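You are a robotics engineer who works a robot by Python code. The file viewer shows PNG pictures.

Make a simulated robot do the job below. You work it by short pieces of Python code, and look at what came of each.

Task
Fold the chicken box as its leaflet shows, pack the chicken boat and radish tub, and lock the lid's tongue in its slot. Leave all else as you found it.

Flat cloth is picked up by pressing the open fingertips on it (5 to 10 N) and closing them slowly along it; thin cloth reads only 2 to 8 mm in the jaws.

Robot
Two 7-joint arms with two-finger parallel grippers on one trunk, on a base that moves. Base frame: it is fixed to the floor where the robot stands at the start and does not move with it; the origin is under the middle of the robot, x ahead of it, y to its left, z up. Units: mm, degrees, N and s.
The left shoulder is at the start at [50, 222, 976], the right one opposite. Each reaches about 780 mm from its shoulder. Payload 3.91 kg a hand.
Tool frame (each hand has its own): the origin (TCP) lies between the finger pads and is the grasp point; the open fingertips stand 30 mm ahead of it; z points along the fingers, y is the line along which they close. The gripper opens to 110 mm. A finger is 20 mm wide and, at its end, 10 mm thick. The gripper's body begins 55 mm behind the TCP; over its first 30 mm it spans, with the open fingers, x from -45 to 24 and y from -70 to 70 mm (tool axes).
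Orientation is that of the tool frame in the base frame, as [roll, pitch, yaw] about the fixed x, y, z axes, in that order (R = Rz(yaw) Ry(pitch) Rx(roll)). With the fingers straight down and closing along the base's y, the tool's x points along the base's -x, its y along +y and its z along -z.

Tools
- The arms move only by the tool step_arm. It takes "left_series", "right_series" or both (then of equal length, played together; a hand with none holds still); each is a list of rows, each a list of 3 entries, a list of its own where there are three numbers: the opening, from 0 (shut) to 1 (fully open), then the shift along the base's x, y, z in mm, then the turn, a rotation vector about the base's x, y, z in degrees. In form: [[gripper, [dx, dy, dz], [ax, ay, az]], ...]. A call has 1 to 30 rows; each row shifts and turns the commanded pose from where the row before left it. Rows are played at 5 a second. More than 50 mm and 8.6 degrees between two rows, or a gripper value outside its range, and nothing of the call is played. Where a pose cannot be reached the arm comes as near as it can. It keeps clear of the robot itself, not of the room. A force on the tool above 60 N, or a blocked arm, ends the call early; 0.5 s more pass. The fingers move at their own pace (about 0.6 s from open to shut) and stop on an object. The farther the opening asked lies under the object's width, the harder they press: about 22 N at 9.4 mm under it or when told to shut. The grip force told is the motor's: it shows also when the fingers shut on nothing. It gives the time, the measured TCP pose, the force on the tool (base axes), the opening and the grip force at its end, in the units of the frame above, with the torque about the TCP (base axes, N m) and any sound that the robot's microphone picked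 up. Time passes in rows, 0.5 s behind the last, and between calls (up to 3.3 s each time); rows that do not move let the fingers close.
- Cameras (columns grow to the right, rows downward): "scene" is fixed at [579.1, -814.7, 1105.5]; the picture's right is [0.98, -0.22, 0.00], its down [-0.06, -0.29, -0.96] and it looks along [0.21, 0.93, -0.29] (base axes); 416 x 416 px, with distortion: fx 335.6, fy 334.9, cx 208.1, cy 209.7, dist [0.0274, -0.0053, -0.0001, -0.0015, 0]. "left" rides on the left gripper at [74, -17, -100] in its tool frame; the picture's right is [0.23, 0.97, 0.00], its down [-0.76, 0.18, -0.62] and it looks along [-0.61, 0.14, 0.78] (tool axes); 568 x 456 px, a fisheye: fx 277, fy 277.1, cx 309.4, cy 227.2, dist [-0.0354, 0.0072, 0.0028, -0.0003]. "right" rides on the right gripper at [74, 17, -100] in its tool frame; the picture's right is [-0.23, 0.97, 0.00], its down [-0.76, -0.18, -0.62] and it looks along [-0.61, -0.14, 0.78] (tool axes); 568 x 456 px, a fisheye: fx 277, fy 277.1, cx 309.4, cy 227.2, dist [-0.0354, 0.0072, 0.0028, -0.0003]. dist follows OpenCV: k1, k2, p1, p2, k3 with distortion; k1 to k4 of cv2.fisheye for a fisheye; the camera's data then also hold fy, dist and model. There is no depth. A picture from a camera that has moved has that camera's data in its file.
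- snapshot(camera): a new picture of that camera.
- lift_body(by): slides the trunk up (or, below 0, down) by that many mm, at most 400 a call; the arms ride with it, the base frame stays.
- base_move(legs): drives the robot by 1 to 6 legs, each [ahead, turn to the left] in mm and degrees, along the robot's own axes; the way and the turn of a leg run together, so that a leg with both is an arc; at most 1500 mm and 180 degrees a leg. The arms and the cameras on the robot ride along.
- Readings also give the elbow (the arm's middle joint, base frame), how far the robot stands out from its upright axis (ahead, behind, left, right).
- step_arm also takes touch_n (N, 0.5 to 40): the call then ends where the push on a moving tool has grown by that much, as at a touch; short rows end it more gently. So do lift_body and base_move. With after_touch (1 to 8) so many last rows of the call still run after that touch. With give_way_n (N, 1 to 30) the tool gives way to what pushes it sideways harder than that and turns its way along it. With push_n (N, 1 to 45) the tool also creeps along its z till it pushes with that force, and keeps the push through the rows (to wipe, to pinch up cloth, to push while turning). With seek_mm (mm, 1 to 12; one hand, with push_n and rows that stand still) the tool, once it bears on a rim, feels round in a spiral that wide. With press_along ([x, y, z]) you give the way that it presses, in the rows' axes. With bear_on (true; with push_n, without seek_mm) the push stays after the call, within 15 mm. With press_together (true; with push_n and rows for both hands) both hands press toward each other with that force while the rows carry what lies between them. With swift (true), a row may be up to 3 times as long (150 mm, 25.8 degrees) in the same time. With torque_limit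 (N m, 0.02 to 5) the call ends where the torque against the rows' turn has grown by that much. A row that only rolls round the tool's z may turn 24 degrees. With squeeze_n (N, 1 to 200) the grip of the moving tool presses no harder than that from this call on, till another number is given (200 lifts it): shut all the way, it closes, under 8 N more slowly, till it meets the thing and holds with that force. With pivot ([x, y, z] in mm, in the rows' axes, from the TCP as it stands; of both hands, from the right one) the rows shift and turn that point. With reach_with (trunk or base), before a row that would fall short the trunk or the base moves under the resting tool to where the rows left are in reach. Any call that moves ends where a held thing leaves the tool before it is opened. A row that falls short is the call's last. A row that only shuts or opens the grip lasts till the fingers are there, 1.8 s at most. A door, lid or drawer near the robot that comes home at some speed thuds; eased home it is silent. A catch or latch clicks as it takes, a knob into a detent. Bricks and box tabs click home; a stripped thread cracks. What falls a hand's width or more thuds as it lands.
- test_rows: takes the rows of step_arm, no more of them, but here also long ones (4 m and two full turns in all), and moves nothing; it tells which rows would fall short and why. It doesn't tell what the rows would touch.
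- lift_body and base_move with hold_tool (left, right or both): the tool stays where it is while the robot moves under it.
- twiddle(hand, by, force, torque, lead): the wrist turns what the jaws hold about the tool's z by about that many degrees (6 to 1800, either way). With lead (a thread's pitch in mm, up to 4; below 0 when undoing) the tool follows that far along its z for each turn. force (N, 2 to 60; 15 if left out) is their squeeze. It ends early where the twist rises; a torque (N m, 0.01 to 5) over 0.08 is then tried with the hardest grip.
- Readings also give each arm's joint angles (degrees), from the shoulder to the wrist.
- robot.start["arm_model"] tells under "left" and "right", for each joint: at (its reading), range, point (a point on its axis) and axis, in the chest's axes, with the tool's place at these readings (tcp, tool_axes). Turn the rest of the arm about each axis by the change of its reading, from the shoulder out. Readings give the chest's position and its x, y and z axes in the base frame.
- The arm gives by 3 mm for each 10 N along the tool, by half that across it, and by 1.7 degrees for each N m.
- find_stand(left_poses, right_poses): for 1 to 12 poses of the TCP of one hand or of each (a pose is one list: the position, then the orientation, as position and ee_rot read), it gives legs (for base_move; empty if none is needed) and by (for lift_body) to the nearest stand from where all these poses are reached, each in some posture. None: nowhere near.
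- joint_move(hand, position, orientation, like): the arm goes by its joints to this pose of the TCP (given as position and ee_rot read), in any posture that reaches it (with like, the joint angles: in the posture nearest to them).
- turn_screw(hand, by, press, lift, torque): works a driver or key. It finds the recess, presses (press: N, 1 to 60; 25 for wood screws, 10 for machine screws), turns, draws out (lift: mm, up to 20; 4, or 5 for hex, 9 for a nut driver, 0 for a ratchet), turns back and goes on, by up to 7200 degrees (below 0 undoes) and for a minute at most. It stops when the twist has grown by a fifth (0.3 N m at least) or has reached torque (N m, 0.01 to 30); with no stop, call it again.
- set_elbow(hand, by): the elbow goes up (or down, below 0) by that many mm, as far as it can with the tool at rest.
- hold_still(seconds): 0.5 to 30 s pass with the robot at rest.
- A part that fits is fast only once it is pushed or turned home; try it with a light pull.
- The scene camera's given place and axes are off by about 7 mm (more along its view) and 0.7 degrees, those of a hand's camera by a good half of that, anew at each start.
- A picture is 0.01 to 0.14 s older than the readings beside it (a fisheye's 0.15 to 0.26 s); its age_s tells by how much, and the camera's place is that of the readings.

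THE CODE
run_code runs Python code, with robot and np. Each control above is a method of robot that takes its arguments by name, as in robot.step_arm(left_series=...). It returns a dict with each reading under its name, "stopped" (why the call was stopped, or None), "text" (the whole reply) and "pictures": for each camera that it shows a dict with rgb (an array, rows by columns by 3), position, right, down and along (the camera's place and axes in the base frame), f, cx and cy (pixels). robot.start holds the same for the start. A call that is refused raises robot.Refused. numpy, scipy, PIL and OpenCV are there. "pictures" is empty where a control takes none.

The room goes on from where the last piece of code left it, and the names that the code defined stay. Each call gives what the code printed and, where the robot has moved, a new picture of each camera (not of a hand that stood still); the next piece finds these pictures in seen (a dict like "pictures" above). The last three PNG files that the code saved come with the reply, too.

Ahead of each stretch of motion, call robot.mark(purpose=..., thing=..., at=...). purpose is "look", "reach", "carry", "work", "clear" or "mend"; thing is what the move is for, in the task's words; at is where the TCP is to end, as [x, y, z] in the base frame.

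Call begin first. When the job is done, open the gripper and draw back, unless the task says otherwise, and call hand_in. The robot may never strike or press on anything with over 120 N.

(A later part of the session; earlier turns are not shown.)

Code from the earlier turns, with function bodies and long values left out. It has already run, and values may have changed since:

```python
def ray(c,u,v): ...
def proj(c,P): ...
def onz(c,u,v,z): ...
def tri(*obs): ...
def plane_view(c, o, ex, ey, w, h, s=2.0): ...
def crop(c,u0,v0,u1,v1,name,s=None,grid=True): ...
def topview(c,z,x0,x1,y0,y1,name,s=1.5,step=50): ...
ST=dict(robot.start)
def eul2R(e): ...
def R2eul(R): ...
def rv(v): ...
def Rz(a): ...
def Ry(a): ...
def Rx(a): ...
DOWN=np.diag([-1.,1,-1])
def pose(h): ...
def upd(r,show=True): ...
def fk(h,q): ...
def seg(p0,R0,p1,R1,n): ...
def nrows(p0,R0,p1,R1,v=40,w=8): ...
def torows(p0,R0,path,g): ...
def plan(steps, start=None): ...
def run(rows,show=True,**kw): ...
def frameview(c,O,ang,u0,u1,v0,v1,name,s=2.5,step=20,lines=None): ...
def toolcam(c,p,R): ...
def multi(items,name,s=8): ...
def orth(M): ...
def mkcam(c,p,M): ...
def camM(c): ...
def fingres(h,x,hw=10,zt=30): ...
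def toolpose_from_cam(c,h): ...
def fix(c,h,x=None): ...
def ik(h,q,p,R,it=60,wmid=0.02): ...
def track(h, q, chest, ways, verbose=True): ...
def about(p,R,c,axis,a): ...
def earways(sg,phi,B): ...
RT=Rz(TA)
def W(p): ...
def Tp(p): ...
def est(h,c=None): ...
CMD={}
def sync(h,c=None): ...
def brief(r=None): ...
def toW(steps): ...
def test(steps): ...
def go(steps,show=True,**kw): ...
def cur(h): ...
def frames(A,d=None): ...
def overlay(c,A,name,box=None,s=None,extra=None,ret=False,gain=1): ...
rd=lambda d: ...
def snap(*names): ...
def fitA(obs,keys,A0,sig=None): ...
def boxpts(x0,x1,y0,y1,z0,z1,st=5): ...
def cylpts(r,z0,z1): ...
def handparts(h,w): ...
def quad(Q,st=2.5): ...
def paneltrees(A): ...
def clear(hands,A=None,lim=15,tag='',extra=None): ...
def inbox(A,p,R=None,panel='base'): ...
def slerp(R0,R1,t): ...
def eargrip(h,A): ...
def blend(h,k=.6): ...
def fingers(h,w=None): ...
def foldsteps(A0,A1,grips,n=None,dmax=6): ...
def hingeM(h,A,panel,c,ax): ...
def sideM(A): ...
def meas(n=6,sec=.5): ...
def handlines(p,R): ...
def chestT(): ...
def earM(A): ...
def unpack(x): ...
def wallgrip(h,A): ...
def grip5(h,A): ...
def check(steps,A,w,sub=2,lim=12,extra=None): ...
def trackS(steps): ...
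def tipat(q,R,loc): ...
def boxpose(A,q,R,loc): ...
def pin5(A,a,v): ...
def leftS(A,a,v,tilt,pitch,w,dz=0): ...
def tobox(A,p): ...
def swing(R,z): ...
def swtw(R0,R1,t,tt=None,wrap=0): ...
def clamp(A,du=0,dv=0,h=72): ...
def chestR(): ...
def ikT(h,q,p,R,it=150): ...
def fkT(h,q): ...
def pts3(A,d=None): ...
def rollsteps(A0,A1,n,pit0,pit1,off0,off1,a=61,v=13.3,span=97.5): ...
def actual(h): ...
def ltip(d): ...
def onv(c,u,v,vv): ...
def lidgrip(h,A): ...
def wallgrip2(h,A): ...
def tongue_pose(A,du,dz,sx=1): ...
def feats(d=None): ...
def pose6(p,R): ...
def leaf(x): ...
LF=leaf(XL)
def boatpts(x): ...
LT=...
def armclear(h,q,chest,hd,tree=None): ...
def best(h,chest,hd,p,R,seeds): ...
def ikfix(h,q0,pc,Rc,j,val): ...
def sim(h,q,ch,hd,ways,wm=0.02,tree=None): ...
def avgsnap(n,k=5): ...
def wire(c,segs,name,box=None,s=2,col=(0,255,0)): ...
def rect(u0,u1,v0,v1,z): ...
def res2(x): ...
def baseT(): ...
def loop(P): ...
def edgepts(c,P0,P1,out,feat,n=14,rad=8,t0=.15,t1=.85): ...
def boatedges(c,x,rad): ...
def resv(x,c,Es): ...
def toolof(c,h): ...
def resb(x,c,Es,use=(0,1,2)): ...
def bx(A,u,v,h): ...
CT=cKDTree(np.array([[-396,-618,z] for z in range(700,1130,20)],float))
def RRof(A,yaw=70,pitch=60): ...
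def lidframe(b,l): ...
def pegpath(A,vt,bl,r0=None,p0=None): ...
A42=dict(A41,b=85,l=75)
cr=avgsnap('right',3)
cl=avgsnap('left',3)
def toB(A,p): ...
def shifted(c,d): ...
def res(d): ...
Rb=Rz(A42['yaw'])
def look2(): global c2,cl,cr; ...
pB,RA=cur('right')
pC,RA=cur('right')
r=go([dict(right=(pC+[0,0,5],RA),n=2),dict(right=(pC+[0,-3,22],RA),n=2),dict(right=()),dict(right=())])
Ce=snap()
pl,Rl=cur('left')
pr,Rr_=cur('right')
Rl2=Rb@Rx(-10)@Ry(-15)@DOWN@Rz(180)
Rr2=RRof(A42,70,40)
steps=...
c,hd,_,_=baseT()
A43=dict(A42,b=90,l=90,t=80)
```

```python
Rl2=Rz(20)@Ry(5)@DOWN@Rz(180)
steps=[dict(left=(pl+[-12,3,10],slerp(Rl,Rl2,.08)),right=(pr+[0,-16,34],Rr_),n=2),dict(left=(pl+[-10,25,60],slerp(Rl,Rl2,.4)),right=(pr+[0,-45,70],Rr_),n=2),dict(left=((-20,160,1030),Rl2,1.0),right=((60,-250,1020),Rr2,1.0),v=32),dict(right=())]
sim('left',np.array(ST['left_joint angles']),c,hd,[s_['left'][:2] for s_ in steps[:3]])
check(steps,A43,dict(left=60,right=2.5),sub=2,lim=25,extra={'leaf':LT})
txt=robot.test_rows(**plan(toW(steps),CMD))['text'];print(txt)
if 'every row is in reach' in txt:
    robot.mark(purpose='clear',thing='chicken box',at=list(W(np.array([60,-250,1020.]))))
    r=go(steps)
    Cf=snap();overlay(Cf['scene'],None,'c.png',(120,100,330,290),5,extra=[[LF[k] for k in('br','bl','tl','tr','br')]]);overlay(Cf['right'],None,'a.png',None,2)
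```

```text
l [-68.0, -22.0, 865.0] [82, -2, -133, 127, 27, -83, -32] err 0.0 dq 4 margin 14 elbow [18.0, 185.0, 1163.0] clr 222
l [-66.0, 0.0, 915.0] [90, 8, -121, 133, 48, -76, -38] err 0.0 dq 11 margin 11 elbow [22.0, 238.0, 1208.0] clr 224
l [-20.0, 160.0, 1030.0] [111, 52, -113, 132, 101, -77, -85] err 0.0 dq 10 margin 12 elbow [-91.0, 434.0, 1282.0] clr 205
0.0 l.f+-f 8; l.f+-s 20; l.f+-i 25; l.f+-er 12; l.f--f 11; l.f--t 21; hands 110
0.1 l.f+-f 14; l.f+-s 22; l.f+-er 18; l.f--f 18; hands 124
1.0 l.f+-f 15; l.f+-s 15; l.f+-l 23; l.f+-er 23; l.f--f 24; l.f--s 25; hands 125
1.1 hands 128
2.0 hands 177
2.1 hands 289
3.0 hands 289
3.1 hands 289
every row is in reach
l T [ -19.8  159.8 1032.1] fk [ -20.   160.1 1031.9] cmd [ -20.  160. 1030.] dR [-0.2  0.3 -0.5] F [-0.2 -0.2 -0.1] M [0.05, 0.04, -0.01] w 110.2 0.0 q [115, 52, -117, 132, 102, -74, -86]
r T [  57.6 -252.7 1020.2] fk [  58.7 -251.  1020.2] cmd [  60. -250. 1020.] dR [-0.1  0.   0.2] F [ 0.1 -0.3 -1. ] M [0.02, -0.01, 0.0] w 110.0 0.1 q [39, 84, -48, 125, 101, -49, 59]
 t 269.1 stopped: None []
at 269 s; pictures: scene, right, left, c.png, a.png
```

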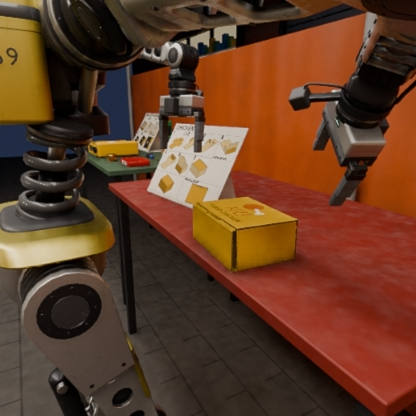

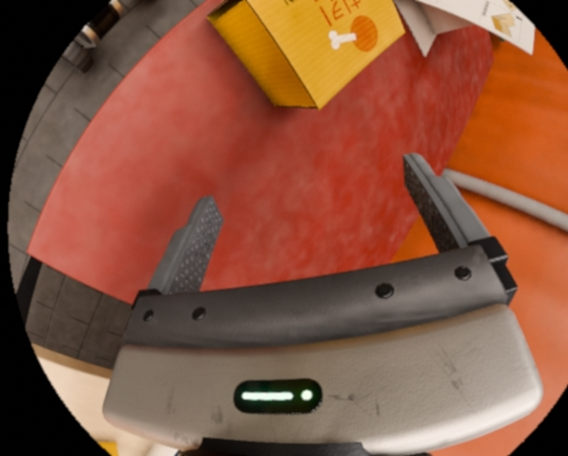

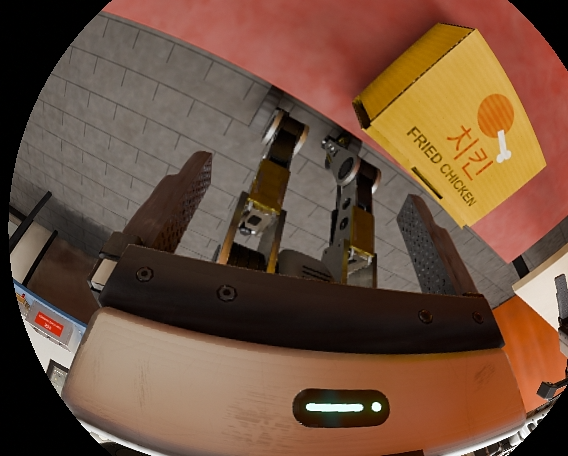

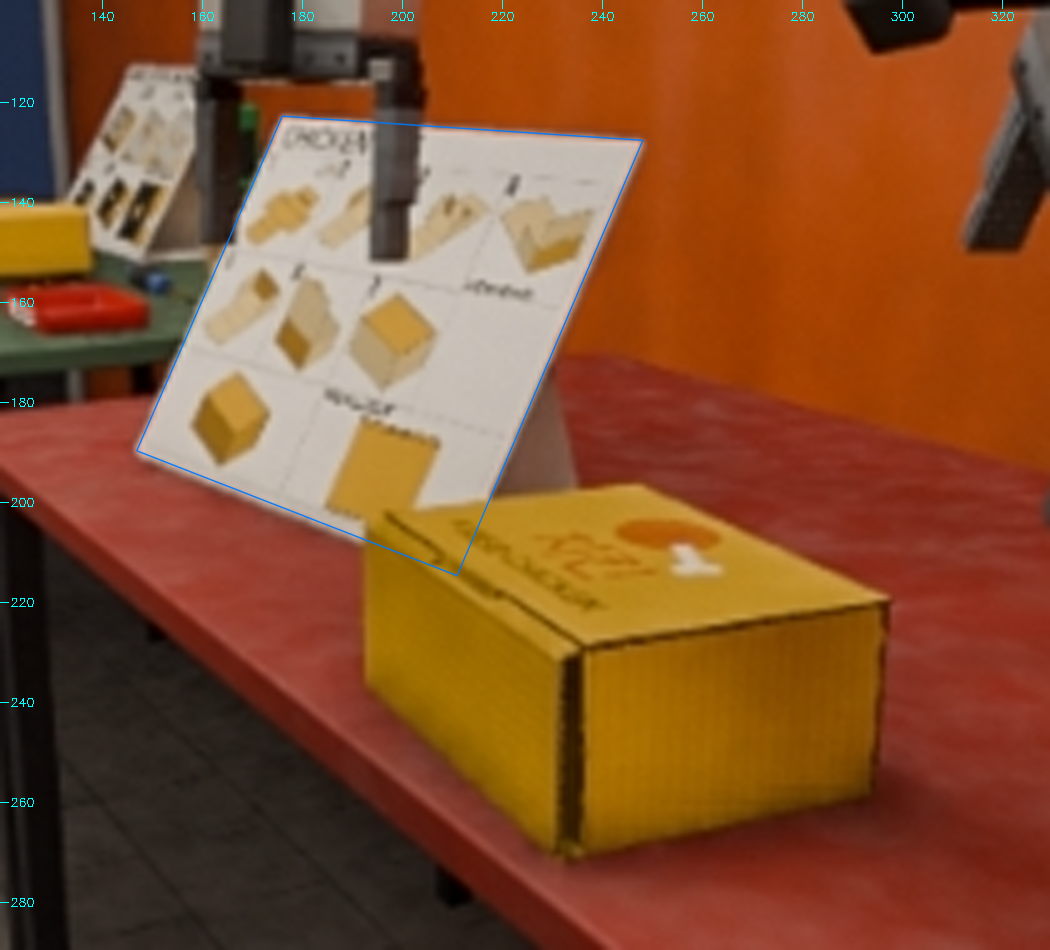

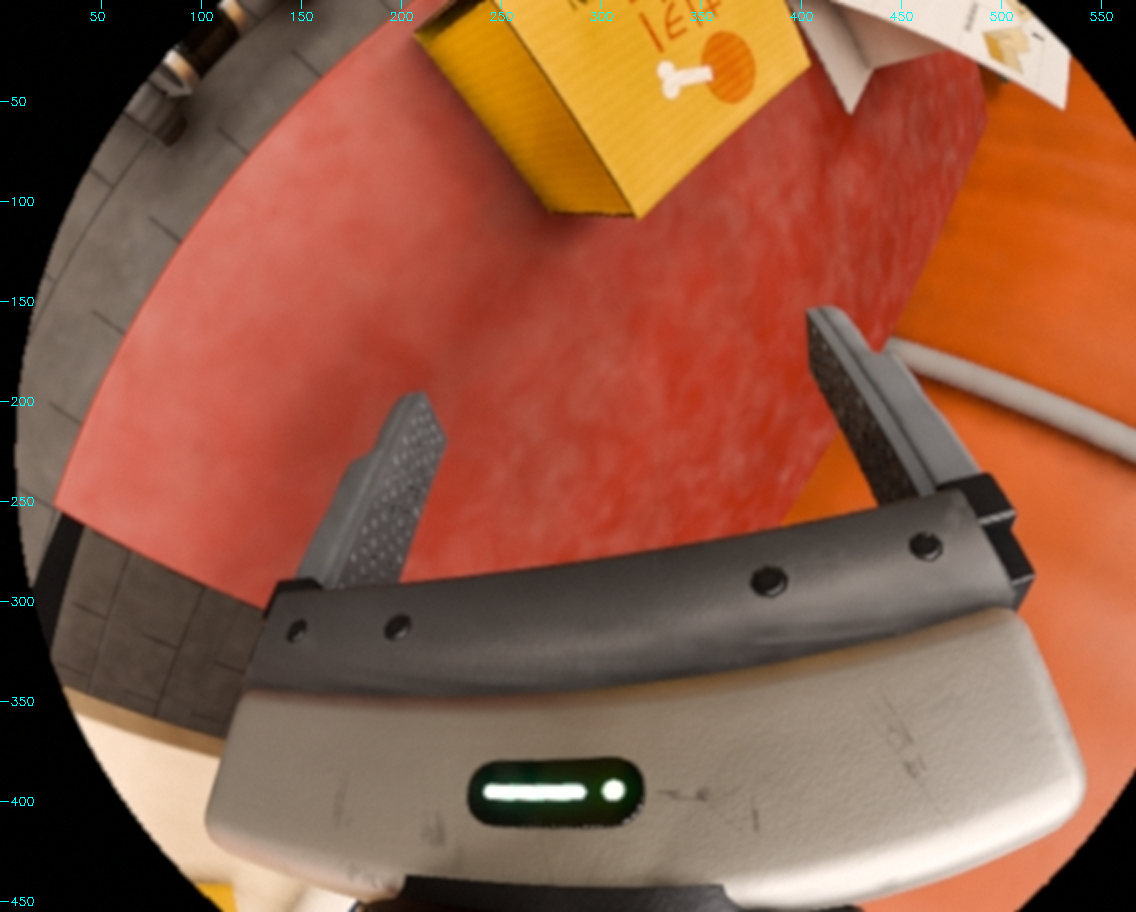

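Request:
hand_in()

```text
Handed in.
```

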